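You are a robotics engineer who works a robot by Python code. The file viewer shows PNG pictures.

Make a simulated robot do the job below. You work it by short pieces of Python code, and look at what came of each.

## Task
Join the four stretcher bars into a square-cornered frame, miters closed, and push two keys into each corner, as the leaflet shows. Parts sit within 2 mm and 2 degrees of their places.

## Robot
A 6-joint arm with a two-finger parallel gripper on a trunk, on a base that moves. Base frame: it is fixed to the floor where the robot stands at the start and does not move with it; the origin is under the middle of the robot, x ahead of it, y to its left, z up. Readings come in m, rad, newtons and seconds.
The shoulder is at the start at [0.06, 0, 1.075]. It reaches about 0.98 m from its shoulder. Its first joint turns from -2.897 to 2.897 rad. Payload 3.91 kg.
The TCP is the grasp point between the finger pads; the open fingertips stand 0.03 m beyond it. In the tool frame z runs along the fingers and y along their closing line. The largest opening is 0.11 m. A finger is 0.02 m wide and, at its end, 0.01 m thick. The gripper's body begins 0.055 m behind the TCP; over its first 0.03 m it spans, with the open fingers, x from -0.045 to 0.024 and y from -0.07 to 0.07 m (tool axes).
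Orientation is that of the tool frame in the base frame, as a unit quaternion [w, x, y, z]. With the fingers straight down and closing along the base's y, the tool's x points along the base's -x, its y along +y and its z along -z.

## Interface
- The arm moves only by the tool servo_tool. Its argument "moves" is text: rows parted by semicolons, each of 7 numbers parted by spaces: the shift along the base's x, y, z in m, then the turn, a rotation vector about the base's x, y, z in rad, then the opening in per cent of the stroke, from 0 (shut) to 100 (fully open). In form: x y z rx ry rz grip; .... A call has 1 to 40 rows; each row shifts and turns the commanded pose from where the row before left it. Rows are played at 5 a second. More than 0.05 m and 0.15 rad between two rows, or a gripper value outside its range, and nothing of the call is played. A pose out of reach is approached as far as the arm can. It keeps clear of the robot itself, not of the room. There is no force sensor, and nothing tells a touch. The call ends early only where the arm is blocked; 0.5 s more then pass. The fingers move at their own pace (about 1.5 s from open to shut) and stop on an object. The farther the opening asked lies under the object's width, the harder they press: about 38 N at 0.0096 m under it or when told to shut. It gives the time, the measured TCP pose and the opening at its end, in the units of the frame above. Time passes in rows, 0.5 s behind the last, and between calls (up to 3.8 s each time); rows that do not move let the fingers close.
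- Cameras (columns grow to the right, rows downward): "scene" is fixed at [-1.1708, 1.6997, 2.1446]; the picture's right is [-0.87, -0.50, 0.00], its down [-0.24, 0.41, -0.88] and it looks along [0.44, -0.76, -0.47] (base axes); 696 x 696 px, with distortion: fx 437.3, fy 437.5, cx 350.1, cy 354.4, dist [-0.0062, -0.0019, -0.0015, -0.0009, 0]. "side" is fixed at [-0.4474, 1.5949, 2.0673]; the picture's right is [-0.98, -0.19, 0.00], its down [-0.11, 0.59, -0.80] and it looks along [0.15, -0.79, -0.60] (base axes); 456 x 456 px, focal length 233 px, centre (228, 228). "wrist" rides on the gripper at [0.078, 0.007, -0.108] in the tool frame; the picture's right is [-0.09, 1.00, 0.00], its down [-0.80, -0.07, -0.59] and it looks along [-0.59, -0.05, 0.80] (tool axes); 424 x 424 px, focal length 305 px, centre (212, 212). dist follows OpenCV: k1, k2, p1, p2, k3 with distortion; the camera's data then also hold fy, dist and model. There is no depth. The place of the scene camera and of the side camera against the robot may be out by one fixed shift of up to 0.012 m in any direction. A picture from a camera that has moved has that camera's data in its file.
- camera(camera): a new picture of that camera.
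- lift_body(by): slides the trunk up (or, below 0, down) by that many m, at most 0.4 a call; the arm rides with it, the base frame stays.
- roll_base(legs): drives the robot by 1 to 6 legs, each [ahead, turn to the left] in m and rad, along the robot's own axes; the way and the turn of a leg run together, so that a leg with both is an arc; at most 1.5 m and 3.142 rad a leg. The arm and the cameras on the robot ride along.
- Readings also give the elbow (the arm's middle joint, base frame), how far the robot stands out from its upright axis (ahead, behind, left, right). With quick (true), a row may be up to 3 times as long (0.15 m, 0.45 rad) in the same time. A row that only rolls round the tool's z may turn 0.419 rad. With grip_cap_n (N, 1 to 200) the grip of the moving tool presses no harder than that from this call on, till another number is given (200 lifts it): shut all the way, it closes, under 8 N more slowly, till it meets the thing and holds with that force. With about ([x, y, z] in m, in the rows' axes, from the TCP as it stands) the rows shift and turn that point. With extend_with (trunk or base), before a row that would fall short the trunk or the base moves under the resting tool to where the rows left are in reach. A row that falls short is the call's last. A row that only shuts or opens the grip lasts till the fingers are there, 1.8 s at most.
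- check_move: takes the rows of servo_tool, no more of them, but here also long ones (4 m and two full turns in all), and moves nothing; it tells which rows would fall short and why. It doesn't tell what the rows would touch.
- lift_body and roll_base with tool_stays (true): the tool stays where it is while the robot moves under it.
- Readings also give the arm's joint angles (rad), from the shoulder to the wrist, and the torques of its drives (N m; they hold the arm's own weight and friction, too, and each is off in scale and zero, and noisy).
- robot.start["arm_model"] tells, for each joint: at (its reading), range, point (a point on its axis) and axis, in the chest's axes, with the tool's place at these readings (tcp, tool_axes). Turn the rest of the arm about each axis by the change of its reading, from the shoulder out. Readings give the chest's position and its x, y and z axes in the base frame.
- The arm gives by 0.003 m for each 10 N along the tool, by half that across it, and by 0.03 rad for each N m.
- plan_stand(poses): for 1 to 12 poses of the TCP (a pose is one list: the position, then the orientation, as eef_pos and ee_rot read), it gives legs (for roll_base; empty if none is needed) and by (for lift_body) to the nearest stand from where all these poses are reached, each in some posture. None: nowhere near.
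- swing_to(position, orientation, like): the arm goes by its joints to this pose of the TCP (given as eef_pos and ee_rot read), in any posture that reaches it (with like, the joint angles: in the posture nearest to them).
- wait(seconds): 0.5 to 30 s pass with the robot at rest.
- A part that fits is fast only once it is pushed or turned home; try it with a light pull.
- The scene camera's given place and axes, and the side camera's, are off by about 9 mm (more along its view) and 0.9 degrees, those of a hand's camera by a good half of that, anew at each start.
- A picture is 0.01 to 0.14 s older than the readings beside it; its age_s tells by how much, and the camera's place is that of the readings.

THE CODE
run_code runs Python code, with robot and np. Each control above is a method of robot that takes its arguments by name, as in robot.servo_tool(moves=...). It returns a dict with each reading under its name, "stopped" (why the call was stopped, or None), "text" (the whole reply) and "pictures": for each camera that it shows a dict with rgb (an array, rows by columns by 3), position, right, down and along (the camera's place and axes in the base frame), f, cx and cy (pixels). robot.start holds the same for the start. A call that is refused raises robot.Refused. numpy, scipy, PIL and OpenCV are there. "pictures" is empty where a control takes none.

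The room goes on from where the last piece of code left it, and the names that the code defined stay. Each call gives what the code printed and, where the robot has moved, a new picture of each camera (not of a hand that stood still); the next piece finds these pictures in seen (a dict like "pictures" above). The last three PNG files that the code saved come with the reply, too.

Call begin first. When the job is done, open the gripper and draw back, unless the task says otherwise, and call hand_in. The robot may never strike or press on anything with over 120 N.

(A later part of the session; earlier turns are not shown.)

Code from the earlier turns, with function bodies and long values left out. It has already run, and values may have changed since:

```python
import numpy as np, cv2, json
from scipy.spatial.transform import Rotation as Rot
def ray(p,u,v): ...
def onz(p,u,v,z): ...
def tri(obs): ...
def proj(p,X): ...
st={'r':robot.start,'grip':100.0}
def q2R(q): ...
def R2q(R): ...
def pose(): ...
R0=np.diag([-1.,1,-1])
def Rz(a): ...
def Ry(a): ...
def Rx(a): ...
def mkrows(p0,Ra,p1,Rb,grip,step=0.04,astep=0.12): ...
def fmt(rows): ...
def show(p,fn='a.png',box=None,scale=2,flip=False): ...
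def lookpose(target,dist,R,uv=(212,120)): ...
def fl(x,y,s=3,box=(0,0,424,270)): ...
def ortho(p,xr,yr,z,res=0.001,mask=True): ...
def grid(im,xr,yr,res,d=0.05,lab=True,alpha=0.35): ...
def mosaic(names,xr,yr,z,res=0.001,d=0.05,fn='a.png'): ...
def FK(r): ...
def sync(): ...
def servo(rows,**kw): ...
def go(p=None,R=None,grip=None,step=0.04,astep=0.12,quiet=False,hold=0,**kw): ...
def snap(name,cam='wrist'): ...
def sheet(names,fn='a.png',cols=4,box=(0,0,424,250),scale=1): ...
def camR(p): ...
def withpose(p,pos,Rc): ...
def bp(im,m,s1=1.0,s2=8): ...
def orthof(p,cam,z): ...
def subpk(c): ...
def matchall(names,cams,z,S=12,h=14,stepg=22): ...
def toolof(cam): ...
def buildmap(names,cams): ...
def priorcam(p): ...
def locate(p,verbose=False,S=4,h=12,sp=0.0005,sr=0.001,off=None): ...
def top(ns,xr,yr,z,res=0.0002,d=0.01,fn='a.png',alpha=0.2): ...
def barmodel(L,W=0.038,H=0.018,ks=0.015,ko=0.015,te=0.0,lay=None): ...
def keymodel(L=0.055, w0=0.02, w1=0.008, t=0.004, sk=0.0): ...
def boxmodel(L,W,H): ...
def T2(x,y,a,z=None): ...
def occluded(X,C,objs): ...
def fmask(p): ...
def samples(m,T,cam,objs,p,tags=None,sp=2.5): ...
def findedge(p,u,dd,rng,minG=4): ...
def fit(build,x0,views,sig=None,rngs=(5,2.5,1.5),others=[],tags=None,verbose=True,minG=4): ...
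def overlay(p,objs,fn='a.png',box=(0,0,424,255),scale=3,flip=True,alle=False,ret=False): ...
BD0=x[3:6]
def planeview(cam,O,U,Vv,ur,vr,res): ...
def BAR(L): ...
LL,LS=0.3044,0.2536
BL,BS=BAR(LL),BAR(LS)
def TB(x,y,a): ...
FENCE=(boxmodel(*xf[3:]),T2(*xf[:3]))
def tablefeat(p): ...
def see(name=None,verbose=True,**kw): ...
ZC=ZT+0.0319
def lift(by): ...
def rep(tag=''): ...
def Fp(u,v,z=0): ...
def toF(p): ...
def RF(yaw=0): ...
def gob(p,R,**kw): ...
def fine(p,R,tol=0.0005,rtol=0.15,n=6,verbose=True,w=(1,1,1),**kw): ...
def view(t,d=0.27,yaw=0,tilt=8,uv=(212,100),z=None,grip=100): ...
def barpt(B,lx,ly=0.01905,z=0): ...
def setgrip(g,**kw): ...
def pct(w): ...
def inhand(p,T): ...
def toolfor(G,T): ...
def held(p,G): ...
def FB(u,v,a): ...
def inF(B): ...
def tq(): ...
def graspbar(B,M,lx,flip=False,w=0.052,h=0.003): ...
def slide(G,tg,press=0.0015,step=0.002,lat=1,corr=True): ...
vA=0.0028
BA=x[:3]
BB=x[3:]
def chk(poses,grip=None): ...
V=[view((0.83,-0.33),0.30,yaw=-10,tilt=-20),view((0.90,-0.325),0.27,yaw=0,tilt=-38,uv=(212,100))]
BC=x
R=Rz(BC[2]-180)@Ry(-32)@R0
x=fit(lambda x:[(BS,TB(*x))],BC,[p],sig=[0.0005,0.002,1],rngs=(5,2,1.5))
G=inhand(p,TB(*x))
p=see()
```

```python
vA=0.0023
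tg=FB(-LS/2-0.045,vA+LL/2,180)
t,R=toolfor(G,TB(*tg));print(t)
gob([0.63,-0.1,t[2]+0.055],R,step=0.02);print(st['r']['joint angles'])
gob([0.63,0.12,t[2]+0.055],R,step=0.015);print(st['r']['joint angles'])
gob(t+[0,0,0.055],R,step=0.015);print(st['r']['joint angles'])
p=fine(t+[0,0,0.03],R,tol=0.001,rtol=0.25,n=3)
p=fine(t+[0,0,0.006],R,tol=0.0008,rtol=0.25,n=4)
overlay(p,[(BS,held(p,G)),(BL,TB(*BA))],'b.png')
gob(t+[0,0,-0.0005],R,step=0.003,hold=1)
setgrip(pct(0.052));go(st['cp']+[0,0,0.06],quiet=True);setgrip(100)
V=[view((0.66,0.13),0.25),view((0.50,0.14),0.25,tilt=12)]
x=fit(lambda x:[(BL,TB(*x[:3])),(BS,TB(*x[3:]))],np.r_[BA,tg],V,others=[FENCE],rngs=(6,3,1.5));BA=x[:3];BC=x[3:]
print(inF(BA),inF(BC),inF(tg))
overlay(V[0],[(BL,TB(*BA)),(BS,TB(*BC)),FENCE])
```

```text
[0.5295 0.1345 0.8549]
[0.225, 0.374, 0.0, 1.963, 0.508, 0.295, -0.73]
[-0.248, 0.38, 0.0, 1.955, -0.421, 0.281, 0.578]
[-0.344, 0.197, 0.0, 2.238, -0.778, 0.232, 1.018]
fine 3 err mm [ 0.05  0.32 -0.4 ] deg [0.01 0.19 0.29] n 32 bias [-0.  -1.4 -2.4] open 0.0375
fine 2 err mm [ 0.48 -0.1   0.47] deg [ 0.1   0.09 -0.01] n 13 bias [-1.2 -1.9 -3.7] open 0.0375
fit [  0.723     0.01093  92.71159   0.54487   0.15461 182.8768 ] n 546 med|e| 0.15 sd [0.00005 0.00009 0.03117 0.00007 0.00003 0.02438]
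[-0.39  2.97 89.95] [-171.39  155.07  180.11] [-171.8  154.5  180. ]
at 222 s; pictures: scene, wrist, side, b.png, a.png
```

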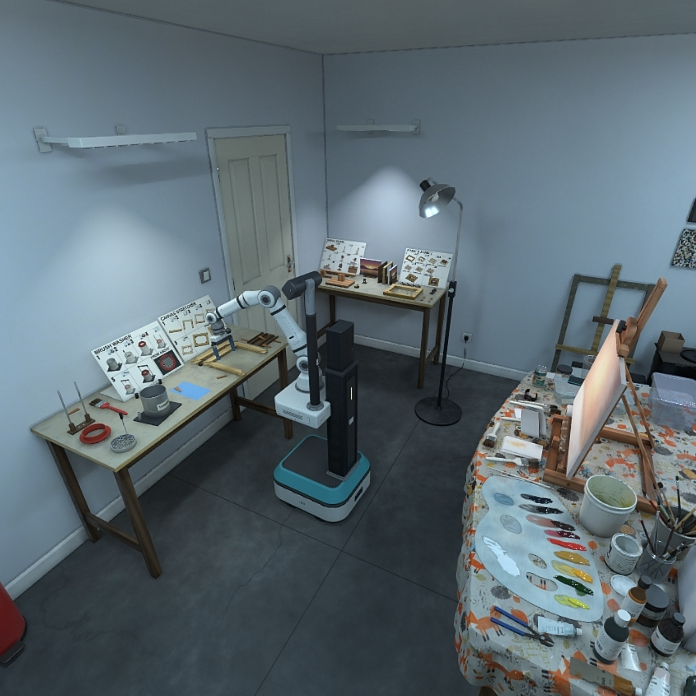

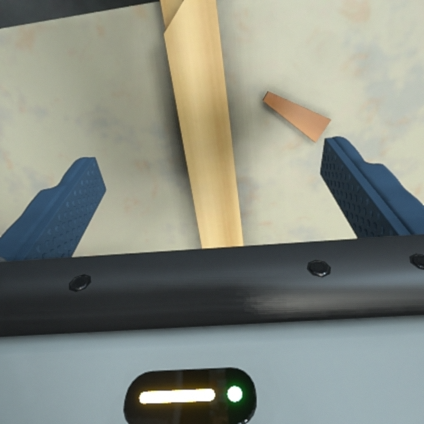

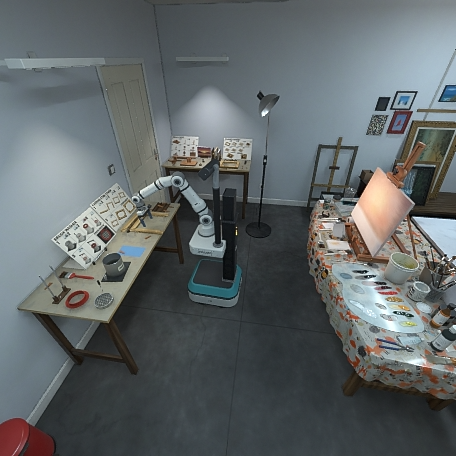

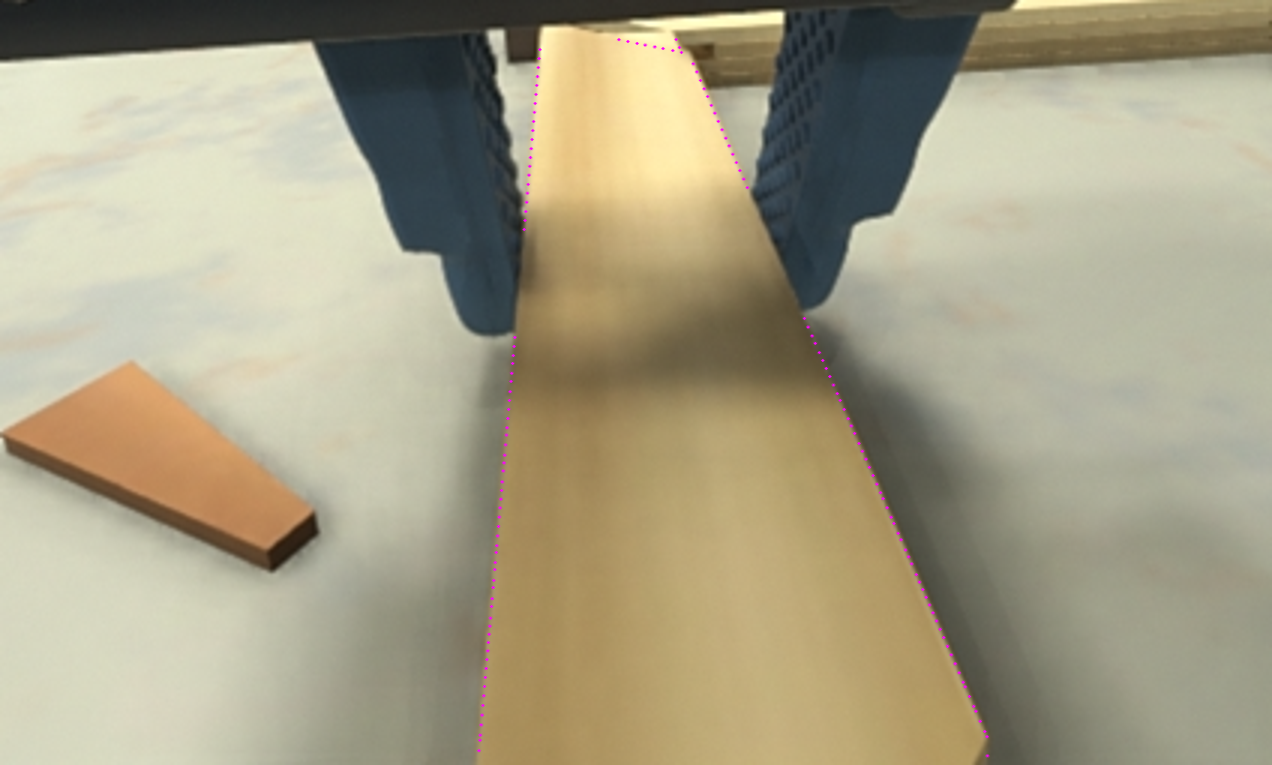

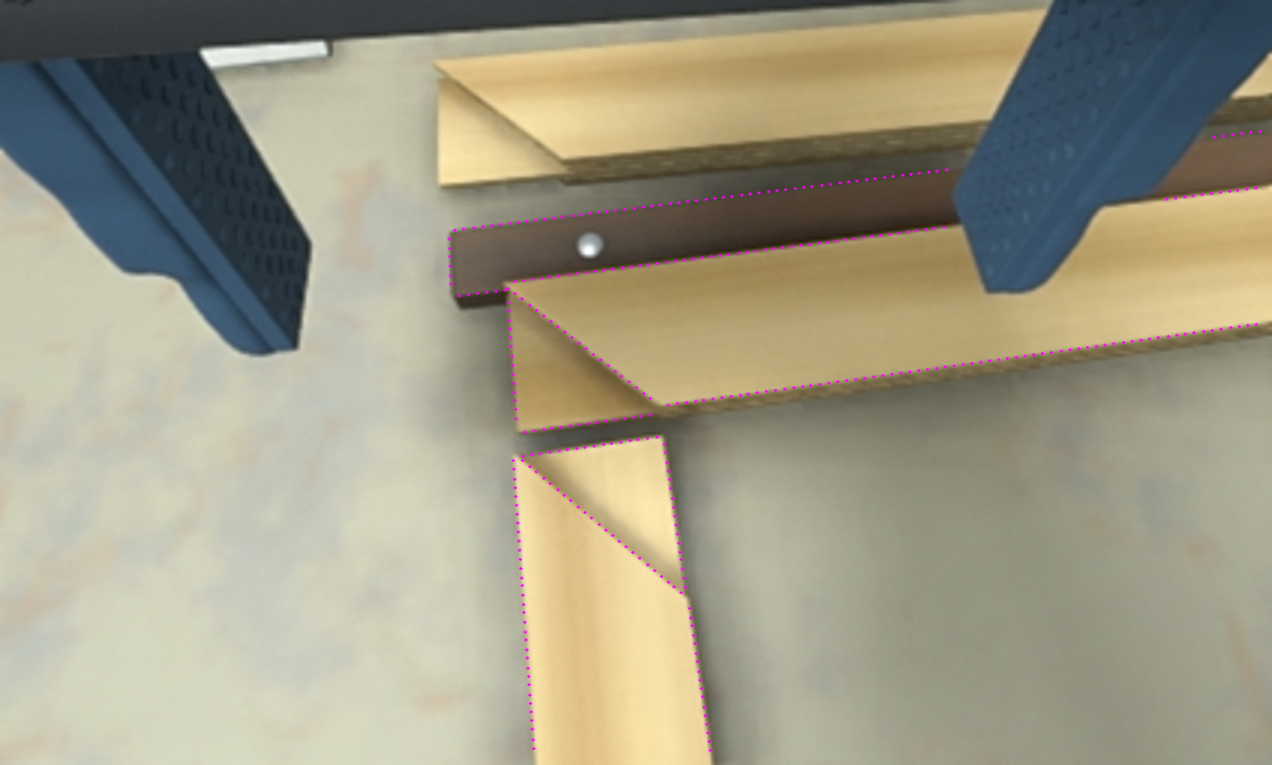

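```python
G=graspbar(BC,BS,-(LS/2-0.062),flip=True)
vC=0.1552
for gap in (0.043,0.040,0.035,0.025,0.015,0.008,0.004):
    p,e=slide(G,FB(-LS/2-gap,vC,180),press=0.001)
    if e[0]<-0.003: break
overlay(p,[(BS,held(p,G)),(BL,TB(*BA))],box=(100,130,330,255),scale=5)
```

```text
fine 4 err mm [0.88 0.12 0.22] deg [ 0.1  -0.3   0.05] n 59 bias [-1.2 -0.9 -1.3] open 0.0522
fine 6 err mm [-0.19 -1.02  0.48] deg [ 0.13 -0.19  0.02] n 38 bias [-0.4 -1.  -1.5] open 0.0522
open 0.0375
fit [  0.54515   0.15389 182.47064] n 167 med|e| 0.20 sd [0.00016 0.00003 0.04631]
moved by [ 0.25 -0.73 -0.4 ]
goal [-169.8  155.2  180. ] err [-0.86 -0.26 -0.01] rot [-0.16  0.02 -0.32] n 47 tq [ -0.51 -22.98  -7.51   0.11  -0.26   0.08]
goal [-166.8  155.2  180. ] err [-0.53  0.5  -0.11] rot [-0.08 -0.07 -0.3 ] n 46 tq [  0.14 -22.54  -6.64  -0.09  -0.36   0.01]
goal [-161.8  155.2  180. ] err [-0.3   0.54 -0.08] rot [-0.14 -0.05  0.23] n 44 tq [ -0.72 -22.75  -7.45   0.05   0.07   0.06]
goal [-151.8  155.2  180. ] err [0.38 0.34 0.  ] rot [-0.19 -0.13  0.15] n 37 tq [  0.19 -25.73  -7.72   0.09  -0.11  -0.02]
goal [-141.8  155.2  180. ] err [ 0.35 -0.71 -0.06] rot [-0.1  -0.16  0.2 ] n 36 tq [  0.73 -23.19  -7.04  -0.33  -0.38   0.01]
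goal [-134.8  155.2  180. ] err [-0.45 -0.45 -0.03] rot [-0.06 -0.11 -0.28] n 39 tq [  0.78 -24.45  -8.04  -0.06  -0.07  -0.01]
goal [-130.8  155.2  180. ] err [-0.92 -0.78  0.02] rot [-0.06 -0.24 -0.24] n 37 tq [  0.55 -24.24  -7.52  -0.1   -0.07   0.  ]
at 239 s; pictures: scene, wrist, side, a.png
```

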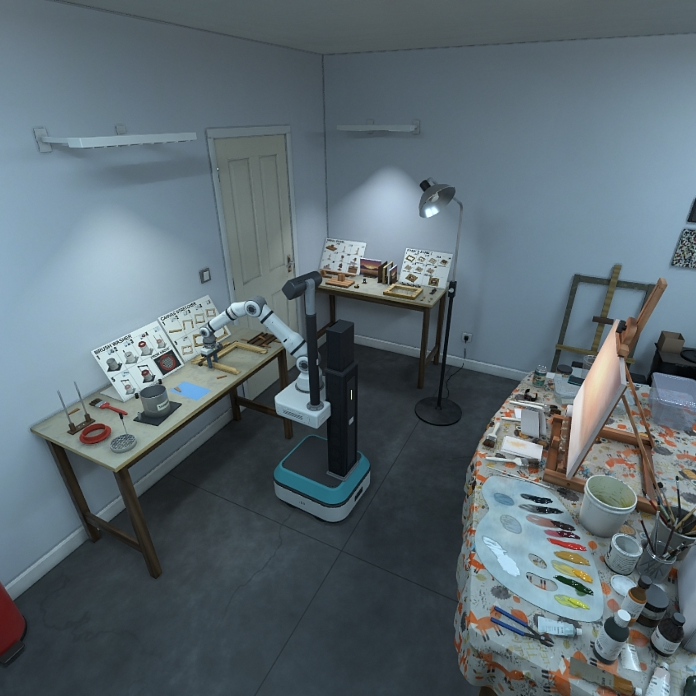

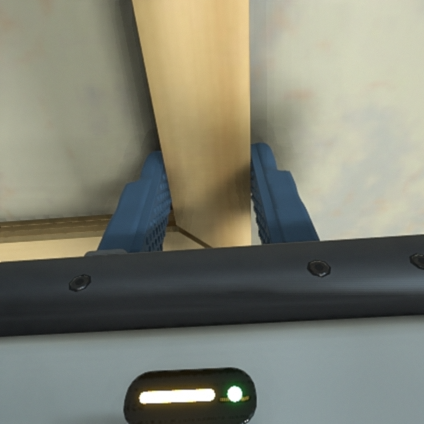

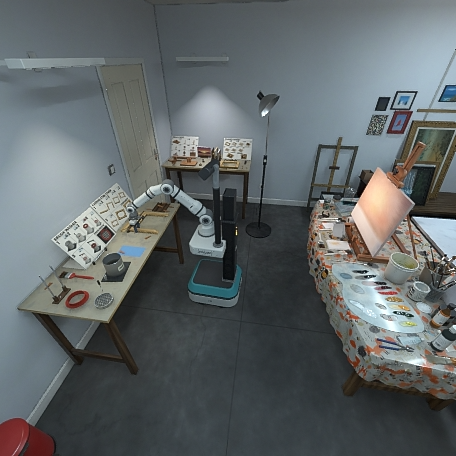

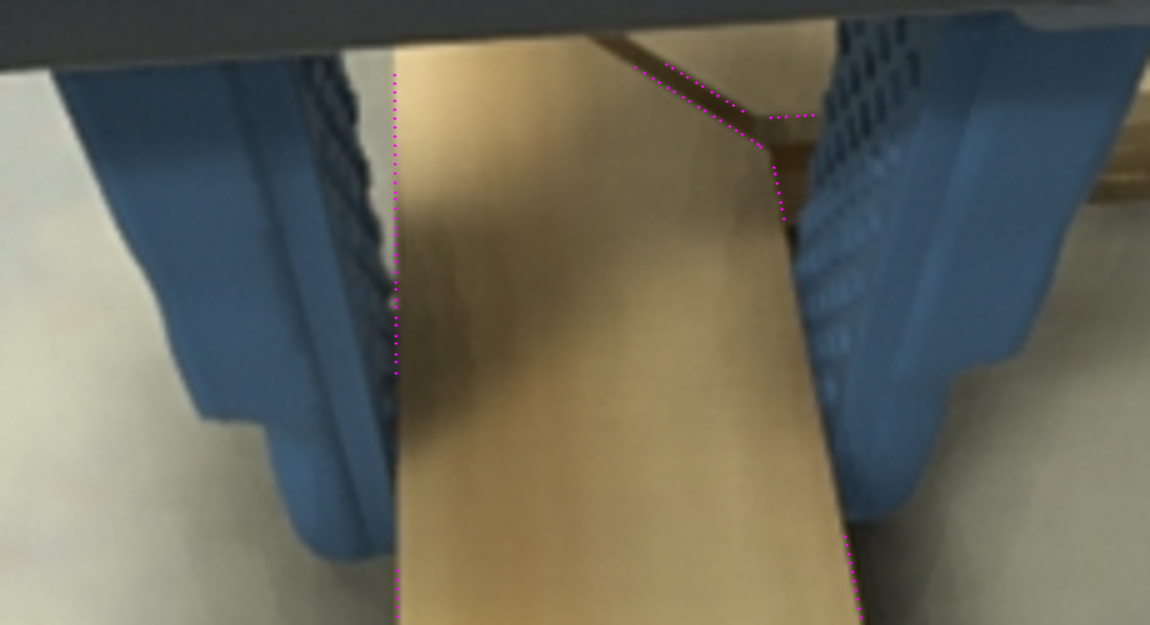

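```python
p,e=slide(G,FB(-LS/2-0.0015,vC,180),press=0.001)
for i in range(8):
    p,e=slide(G,FB(-LS/2+0.0008+0.0004*(i%2),vC,180),press=0.001)
    x=fit(lambda x:[(BS,TB(*x))],FB(-LS/2,vC,180),[p],sig=[0.001,0.002,1],rngs=(3,2,1.5),verbose=False);print('  C',inF(x))
    if abs(inF(x)[2]-180)<0.15 and abs(e[1])<0.0004 and e[0]+0.0008+0.0004*(i%2)>-0.0006: break
setgrip(pct(0.050));go(st['cp']+[0,0,0.05],quiet=True);setgrip(100)
def noMiter(M): return dict(pr=M['pr'],E=[e for i,e in enumerate(M['E']) if i not in(1,3)])
V=[view((0.67,0.125),0.25),view((0.50,0.13),0.25,tilt=12),view((0.50,-0.11),0.25,tilt=12),view((0.67,-0.125),0.25)]
BSb=dict(pr=BS['pr'],E=[BS['E'][i] for i in (0,2,3,6,7)]);BSc=dict(pr=BS['pr'],E=[BS['E'][i] for i in (0,2,1,4,5)])
x=fit(lambda x:[(BL,TB(*x[:3])),(BSb,TB(*x[3:6])),(BSc,TB(*x[6:]))],np.r_[BA,BB,FB(-LS/2,vC,180)],V,others=[FENCE],rngs=(4,2,1.5));BA=x[:3];BB=x[3:6];BC=x[6:]
print(inF(BA),inF(BB),inF(BC))
sheet([v['name'] for v in V],cols=2,box=(60,0,360,220),scale=2.4)
```

```text
goal [-128.3  155.2  180. ] err [-0.75 -0.87  0.14] rot [-0.13 -0.25 -0.31] n 36 tq [ -0.24 -25.86  -8.08  -0.04  -0.03   0.07]
goal [-126.   155.2  180. ] err [-1.05 -0.19  0.1 ] rot [-0.07 -0.16  0.16] n 37 tq [  0.01 -26.88  -9.07  -0.05  -0.52   0.  ]
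  C [-126.16  154.64  180.29]
goal [-125.6  155.2  180. ] err [-1.42 -0.17  0.02] rot [-0.07 -0.18  0.17] n 37 tq [ -0.28 -26.81  -9.14   0.02  -0.44   0.01]
  C [-126.19  154.67  180.28]
goal [-126.   155.2  180. ] err [-1.02 -0.14  0.  ] rot [-0.08 -0.2   0.19] n 37 tq [  0.3  -25.37  -7.46   0.11  -0.27  -0.03]
  C [-126.15  154.68  180.3 ]
goal [-125.6  155.2  180. ] err [-1.46 -0.07 -0.01] rot [-0.07 -0.25  0.14] n 37 tq [ -0.51 -25.69  -8.66   0.03  -0.76   0.03]
  C [-126.14  154.8   180.26]
goal [-126.   155.2  180. ] err [-1.02 -0.02  0.01] rot [-0.08 -0.18  0.13] n 37 tq [ -0.38 -24.98  -8.58   0.14  -0.68  -0.06]
  C [-126.09  154.82  180.28]
goal [-125.6  155.2  180. ] err [-1.65  0.38  0.1 ] rot [-0.12 -0.31 -0.26] n 37 tq [  0.4  -25.69  -9.21   0.13  -0.58   0.12]
  C [-125.71  155.65  179.88]
fit [  0.72306   0.01025  92.71562   0.60364  -0.14769   2.66157   0.58934   0.15716 182.83874] n 981 med|e| 0.09 sd [0.00002 0.00011 0.01916 0.00007 0.00003 0.02151 0.00006 0.00003 0.02306]
[-0.36  2.29 89.95] [-127.25 -149.7    -0.1 ] [-126.84  155.48  180.08]
at 251 s; pictures: scene, wrist, side, a.png
```

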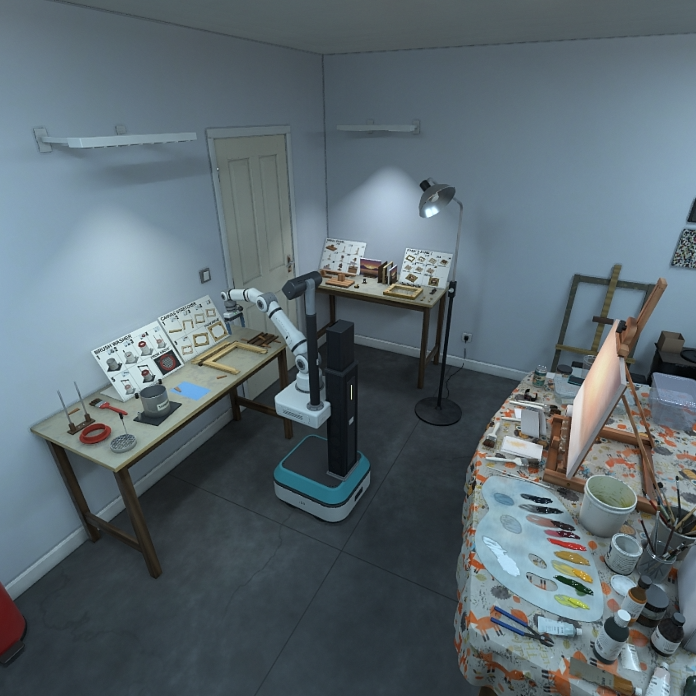

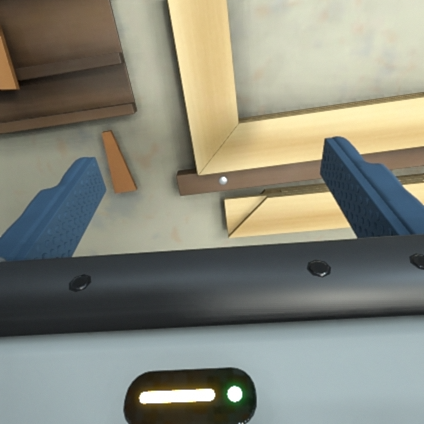

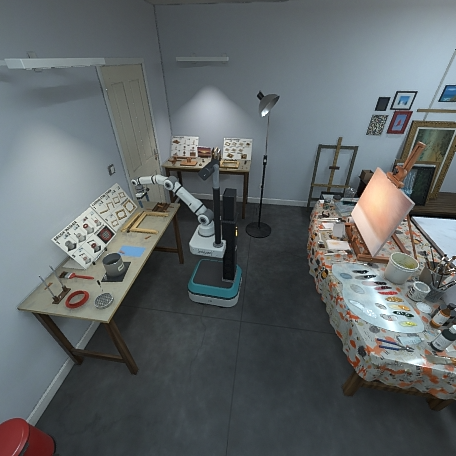

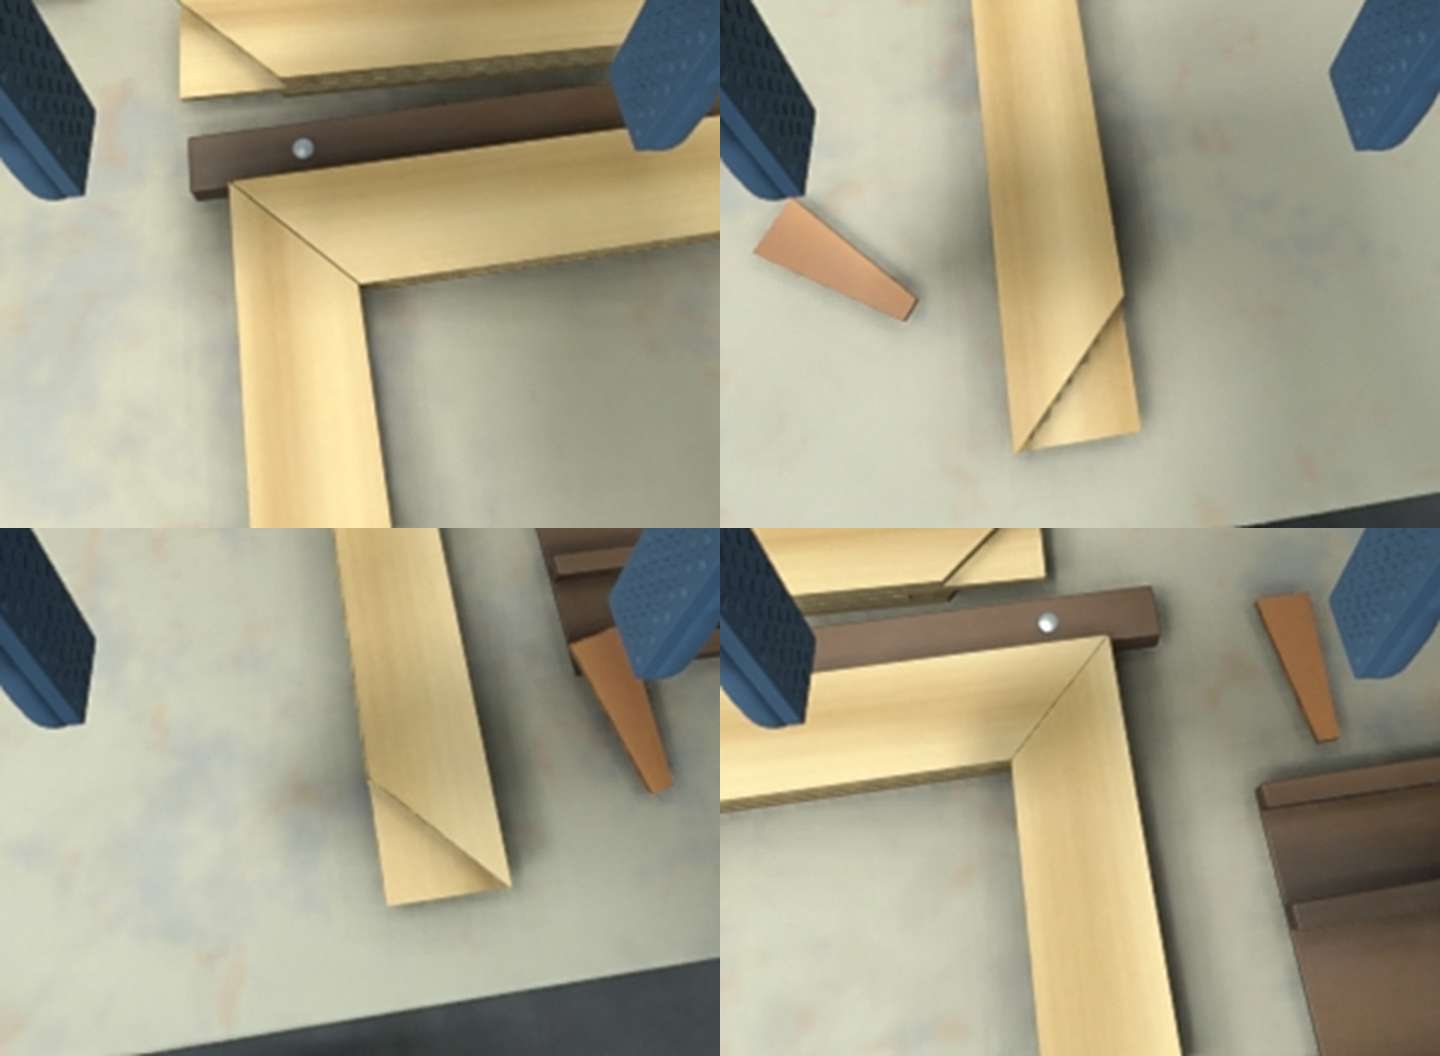

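```python
BD=BD0.copy()
R=Rz(BD[2])@R0
go([0.66,0.03,0.95],Rz(45)@R0,quiet=True,grip=pct(0.06))
gob(barpt(BD,0,z=ZC+0.06),R,grip=pct(0.06))
p=fine(barpt(BD,0,0.01905-0.006,z=ZC+0.03),R,tol=0.001,rtol=0.3,n=3)
overlay(p,[(BL,TB(*BD)),FENCE,(BL,TB(*BA))])
print(p['t'],barpt(BD,0))
```

```text
fine 3 err mm [-1.08  0.2  -0.08] deg [-0.03 -0.32 -0.15] n 0 bias [-0.8 -1.8 -3. ] open 0.0607
[0.7782 0.0312 0.8801] [0.7733 0.0309 0.    ]
at 257 s; pictures: scene, wrist, side, a.png
```

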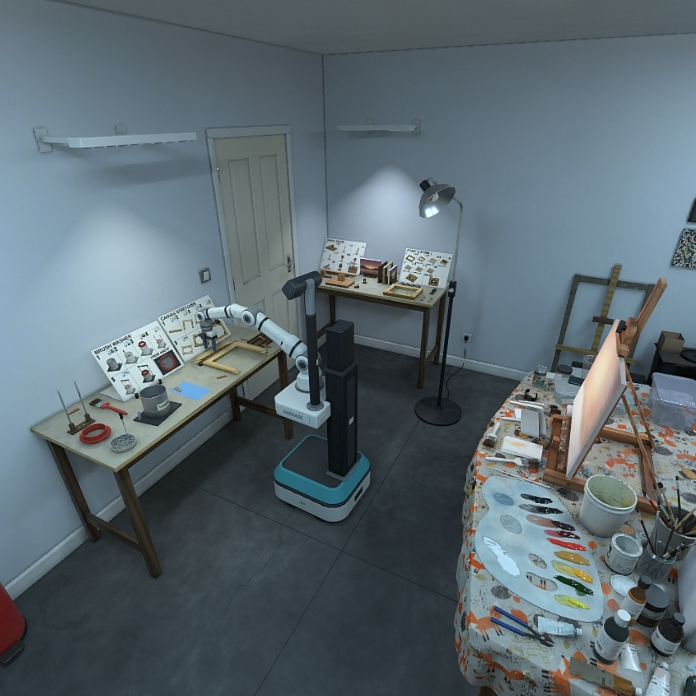

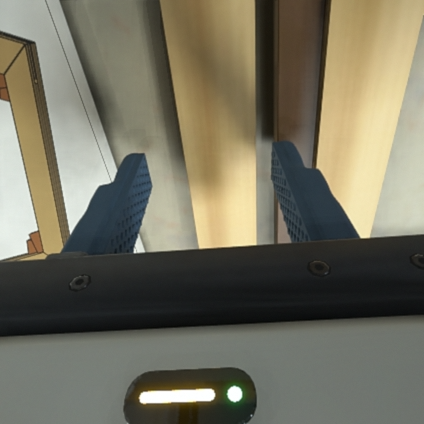

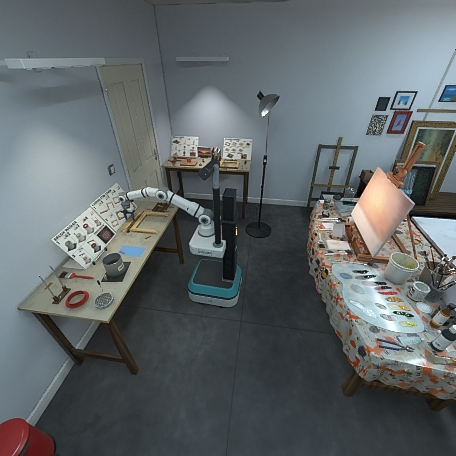

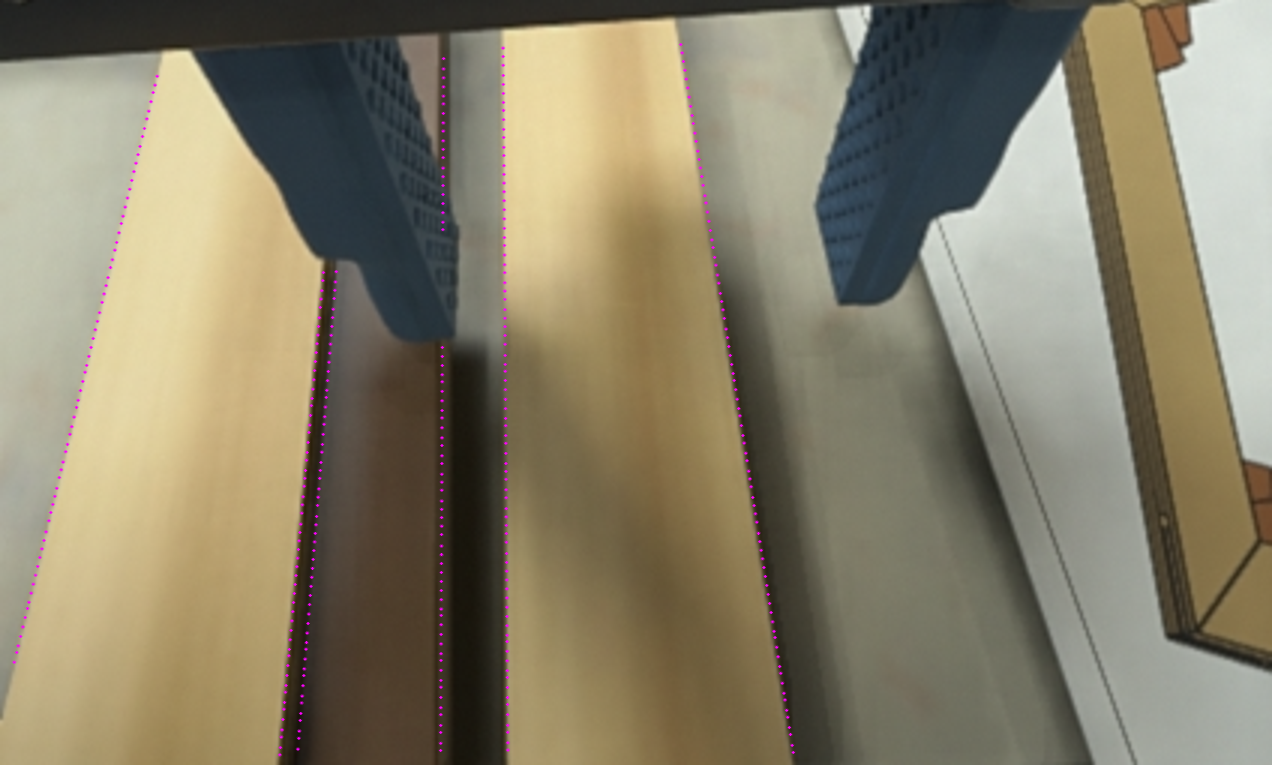

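```python
setgrip(pct(0.050))
p=fine(barpt(BD,0,0.01905-0.002,z=ZC+0.025),R,tol=0.001,rtol=0.3,n=2)
gob(barpt(BD,0,0.01905-0.002,z=ZC+0.015),R,step=0.004,hold=1)
gob(barpt(BD,0,0.01905-0.012,z=ZC+0.015),R,step=0.002,hold=1)
p=see();x=fit(lambda x:[(BL,TB(*x))],BD+[0.006,0,0],[p],sig=[0.01,0.0003,1],rngs=(12,6,2,1.5));print(BD)
assert x[0]-BD[0]>0.003
p=fine(barpt(BD,0,0.01905-0.011,z=ZC+0.003),R,tol=0.001,rtol=0.3,n=3,step=0.004)
setgrip(0);print(setgrip(0))
p=see();x=fit(lambda x:[(BL,TB(*x))],BD+[0.011,0.0002,0],[p],sig=[0.01,0.0003,1],rngs=(6,2,1.5));G=inhand(p,TB(*x));print(G[1])
overlay(p,[(BL,TB(*x)),FENCE,(BL,TB(*BA))])
go(st['cp']+[0,0,0.06],step=0.015,quiet=True)
go([0.60,0.0,st['cp'][2]],step=0.025,quiet=True)
gob([0.60,0.0,ZC+0.063],RF(0),astep=0.1)
gob([0.60,0.0,ZC+0.063],RF(-90),astep=0.1)
p=see();overlay(p,[(BL,held(p,G))],'b.png')
```

```text
fine 1 err mm [-0.89 -0.04  0.11] deg [-0.29  0.14 -0.22] n 0 bias [-0.8 -1.8 -3. ] open 0.0502
loc n 0 tool [0.7854 0.0312 0.8647] vs prior [0. 0. 0.] vs cmd [-0.68 -1.81 -3.54] sd [0. 0. 0.]
fit [ 0.79812  0.03127 90.91122] n 186 med|e| 0.34 sd [0.00004 0.0003  0.05532]
[ 0.7923  0.0313 91.0722]
fine 3 err mm [ 0.12 -0.77  0.24] deg [ 0.18 -0.03  0.22] n 0 bias [-0.  -1.7 -2.7] open 0.0503
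0.0376
loc n 0 tool [0.7848 0.0304 0.8532] vs prior [0. 0. 0.] vs cmd [ 0.46 -2.41 -2.63] sd [0. 0. 0.]
fit [ 0.80399  0.03147 91.4101 ] n 170 med|e| 0.25 sd [0.00004 0.0003  0.04497]
[-0.0005 -0.0191  0.0343]
loc n 57 tool [0.5994 0.0006 0.9135] vs prior [ 1.18 -0.33  0.34] vs cmd [-0.63 -1.12 -2.36] sd [0.11 0.1  0.13]
at 276 s; pictures: scene, wrist, side, a.png, b.png
```

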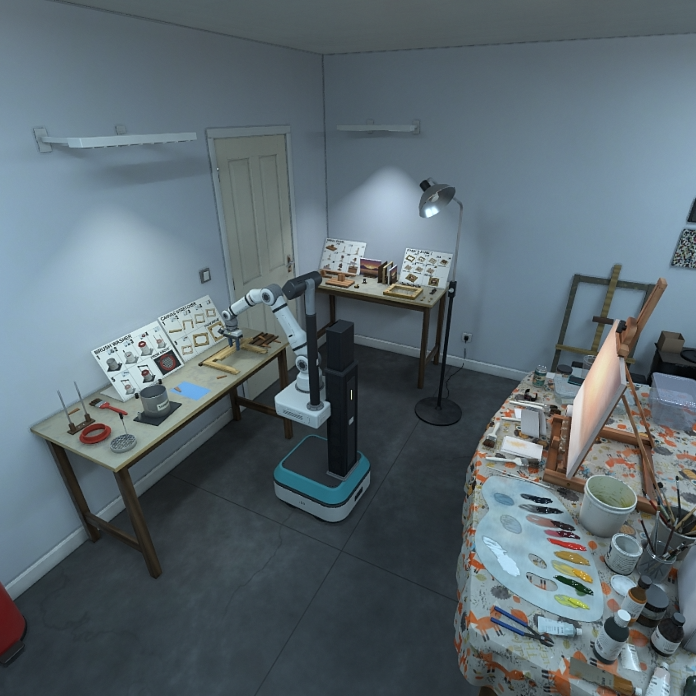

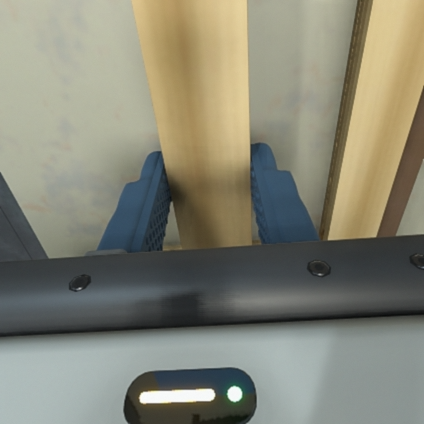

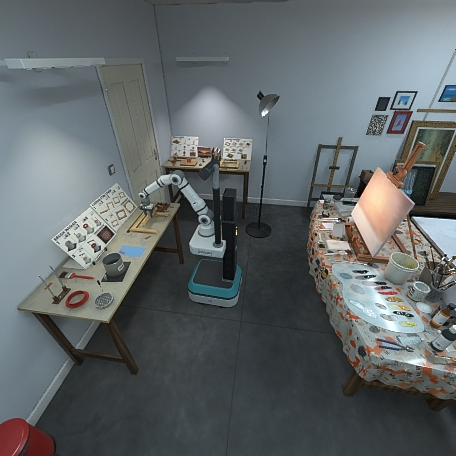

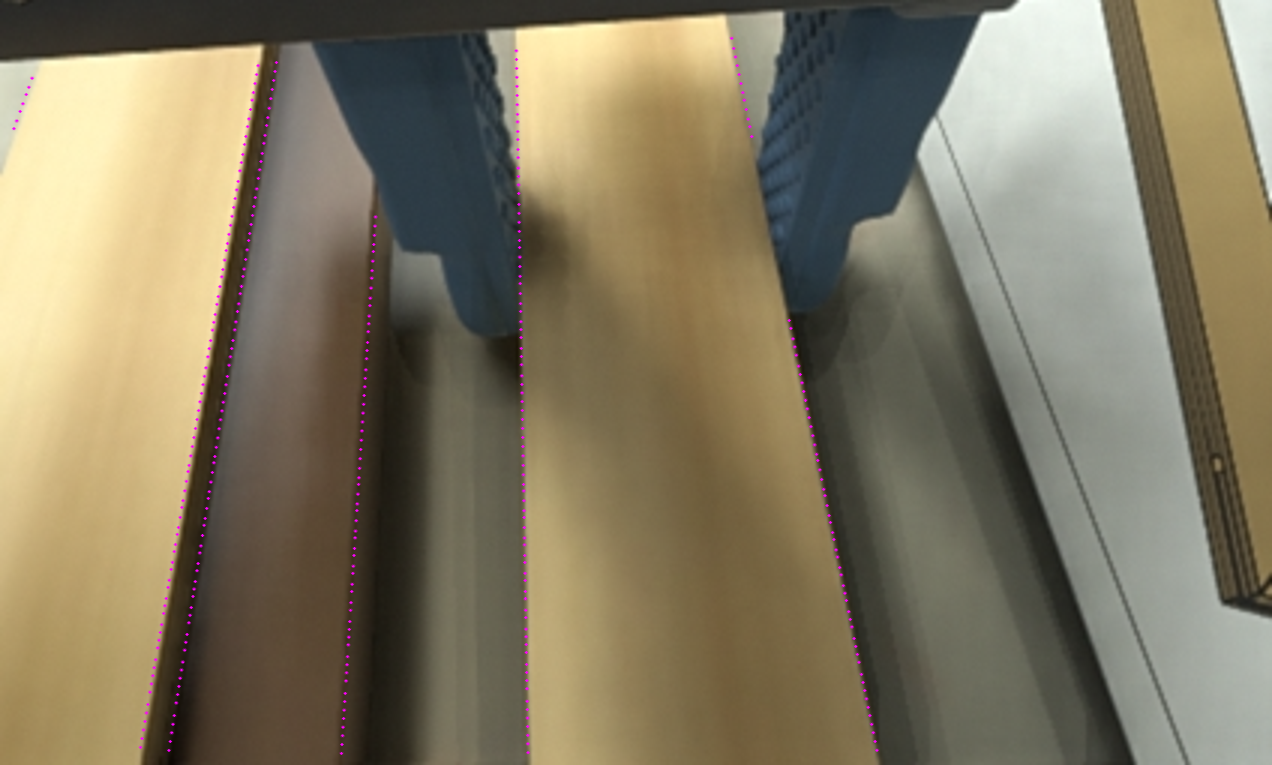

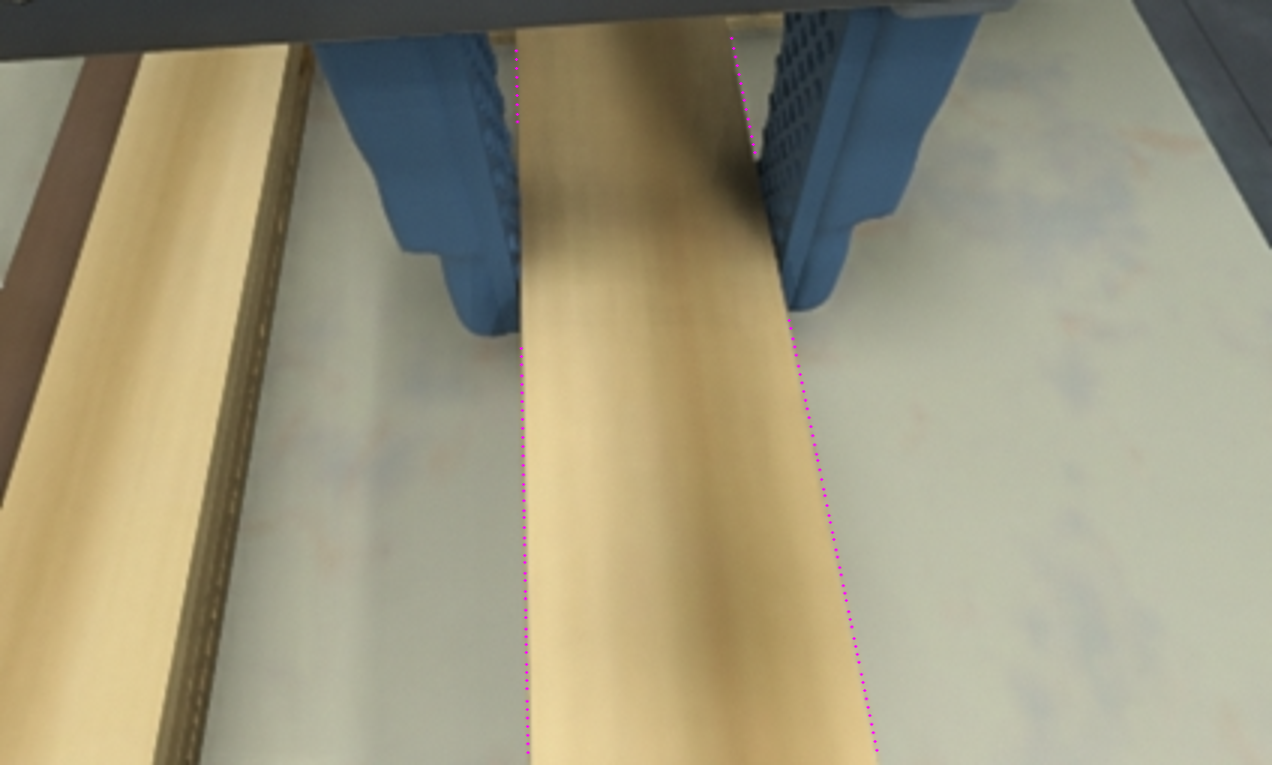

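```python
vD=0.0029;UD=-0.2540
t,R=toolfor(G,TB(*FB(UD-0.044,vD,-90)));print(t)
gob(t+[0,0,0.06],R,step=0.025)
p=fine(t+[0,0,0.028],R,tol=0.0007,rtol=0.2,n=4)
p=fine(t+[0,0,0.004],R,tol=0.0007,rtol=0.2,n=4,step=0.005)
for gap in (0.044,0.041,0.037,0.033,0.024,0.012):
    p,e=slide(G,FB(UD-gap,vD,-90),press=0.0018)
    if e[0]<-0.0025: break
show(p,box=(0,0,424,255),scale=3,flip=True)
```

```text
[ 0.4449 -0.002   0.8532]
fine 4 err mm [ 0.44  1.17 -0.07] deg [ 0.07  0.02 -0.02] n 27 bias [-2.1 -2.2 -3.4] open 0.0376
fine 4 err mm [ 0.42 -0.98  0.27] deg [-0.19  0.13  0.29] n 11 bias [ 0.1 -2.1 -2.3] open 0.0376
goal [-298.     2.9  -90. ] err [-0.67 -0.55  0.68] rot [-0.02 -0.17 -0.2 ] n 10 tq [ -0.2  -13.18  -5.8   -0.04  -0.25   0.23]
goal [-295.     2.9  -90. ] err [-2.19  0.2   0.38] rot [-0.04 -0.18 -0.24] n 8 tq [ -0.29 -13.78  -6.3   -0.18  -0.19   0.21]
goal [-291.     2.9  -90. ] err [-1.27  0.93  0.52] rot [ 0.12 -0.08 -0.12] n 10 tq [  0.06 -13.56  -6.48   0.    -0.53   0.  ]
goal [-287.     2.9  -90. ] err [-1.53  0.53  0.47] rot [ 0.16 -0.13  0.17] n 13 tq [  0.4  -13.12  -6.21   0.04  -0.45  -0.26]
goal [-278.     2.9  -90. ] err [-1.22 -0.78  0.16] rot [-0.   -0.16  0.38] n 17 tq [  0.07 -14.5   -6.36   0.19  -0.24  -0.22]
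goal [-266.     2.9  -90. ] err [-1.97 -0.82  0.38] rot [ 0.02 -0.01 -0.14] n 17 tq [  0.27 -15.1   -6.57   0.21  -0.19  -0.13]
at 290 s; pictures: scene, wrist, side, a.png
```

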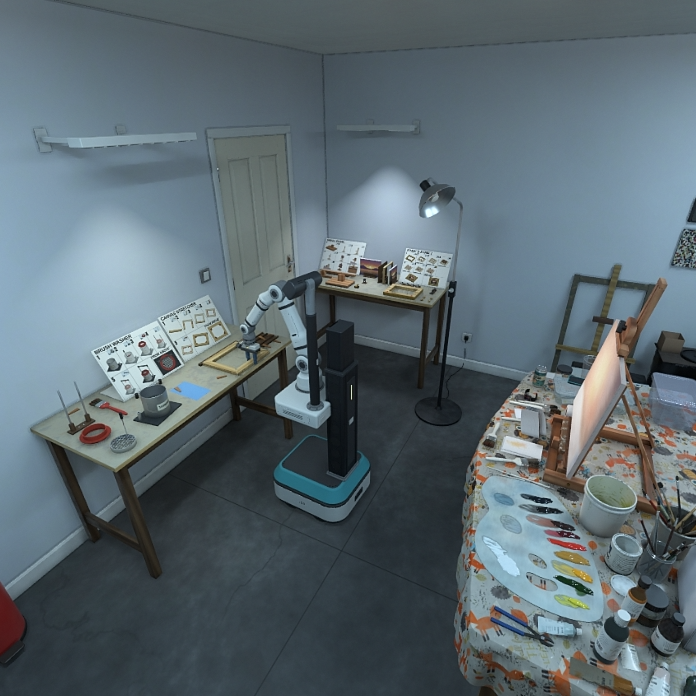

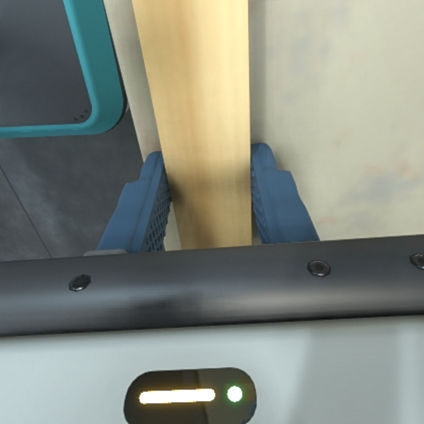

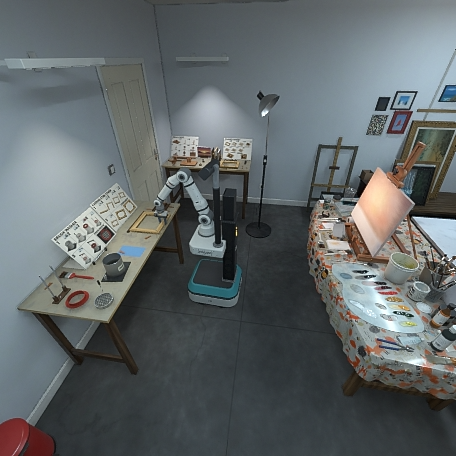

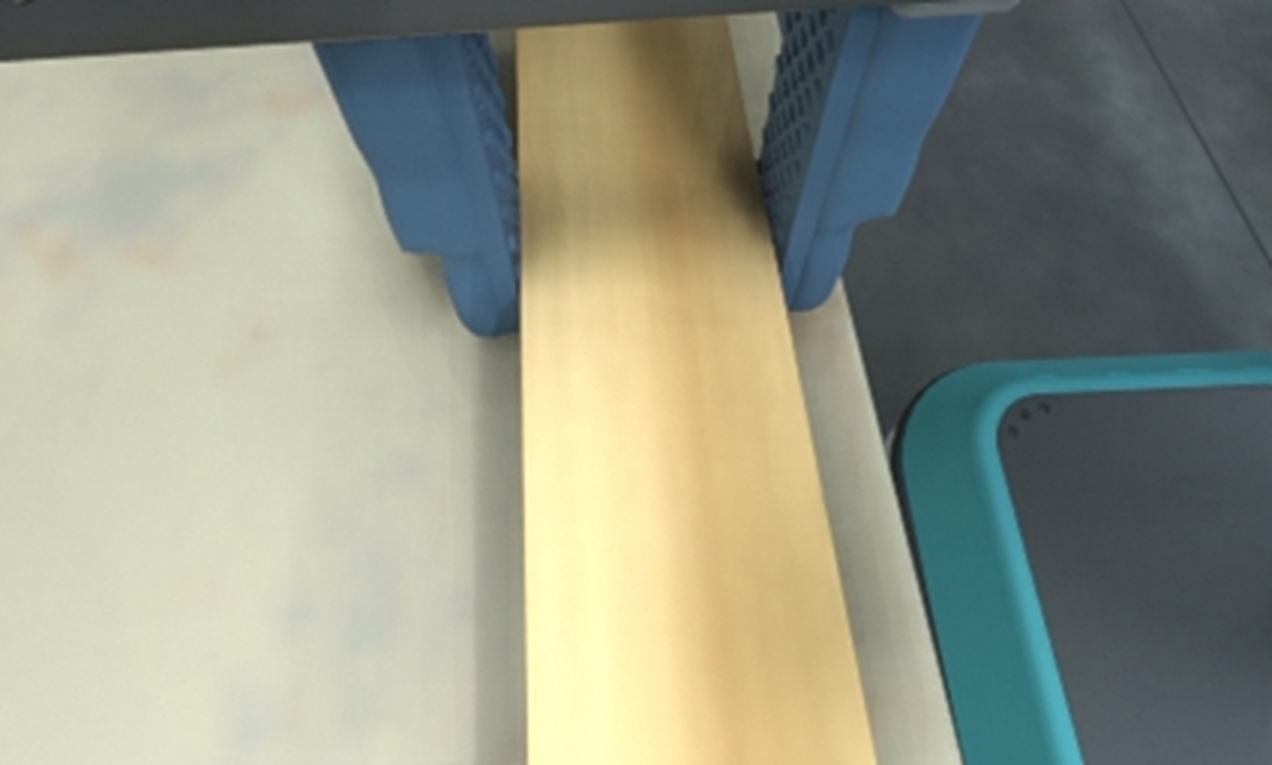

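```python
Dg=FB(UD-0.014,vD-0.0008,-90)
setgrip(pct(0.050));go(st['cp']+[0,0,0.06],quiet=True);setgrip(100)
V=[view((0.50,-0.11),0.25,tilt=12,yaw=-40),view((0.50,0.12),0.25,tilt=12,yaw=20)]
x=fit(lambda x:[(BL,TB(*x[:3])),(BSb,TB(*x[3:6])),(BSc,TB(*x[6:]))],np.r_[Dg,BB,BC],V,sig=[1,1,10,0.002,0.002,0.3,0.002,0.002,0.3],rngs=(4,2,1.5));BD=x[:3]
print(inF(BD),inF(x[3:6]),inF(x[6:]))
O=[(BL,TB(*x[:3])),(BS,TB(*x[3:6])),(BS,TB(*x[6:]))]
overlay(V[0],O);overlay(V[1],O,'b.png')
```

```text
fit [  0.45603  -0.00339 -87.52225   0.60373  -0.14776   2.59586   0.58963   0.15715 182.8539 ] n 660 med|e| 0.11 sd [0.00002 0.00007 0.01531 0.00011 0.00005 0.04224 0.00012 0.00006 0.04857]
[-267.74    1.54  -90.29] [-127.16 -149.79   -0.17] [-126.56  155.45  180.09]
at 298 s; pictures: scene, wrist, side, a.png, b.png
```

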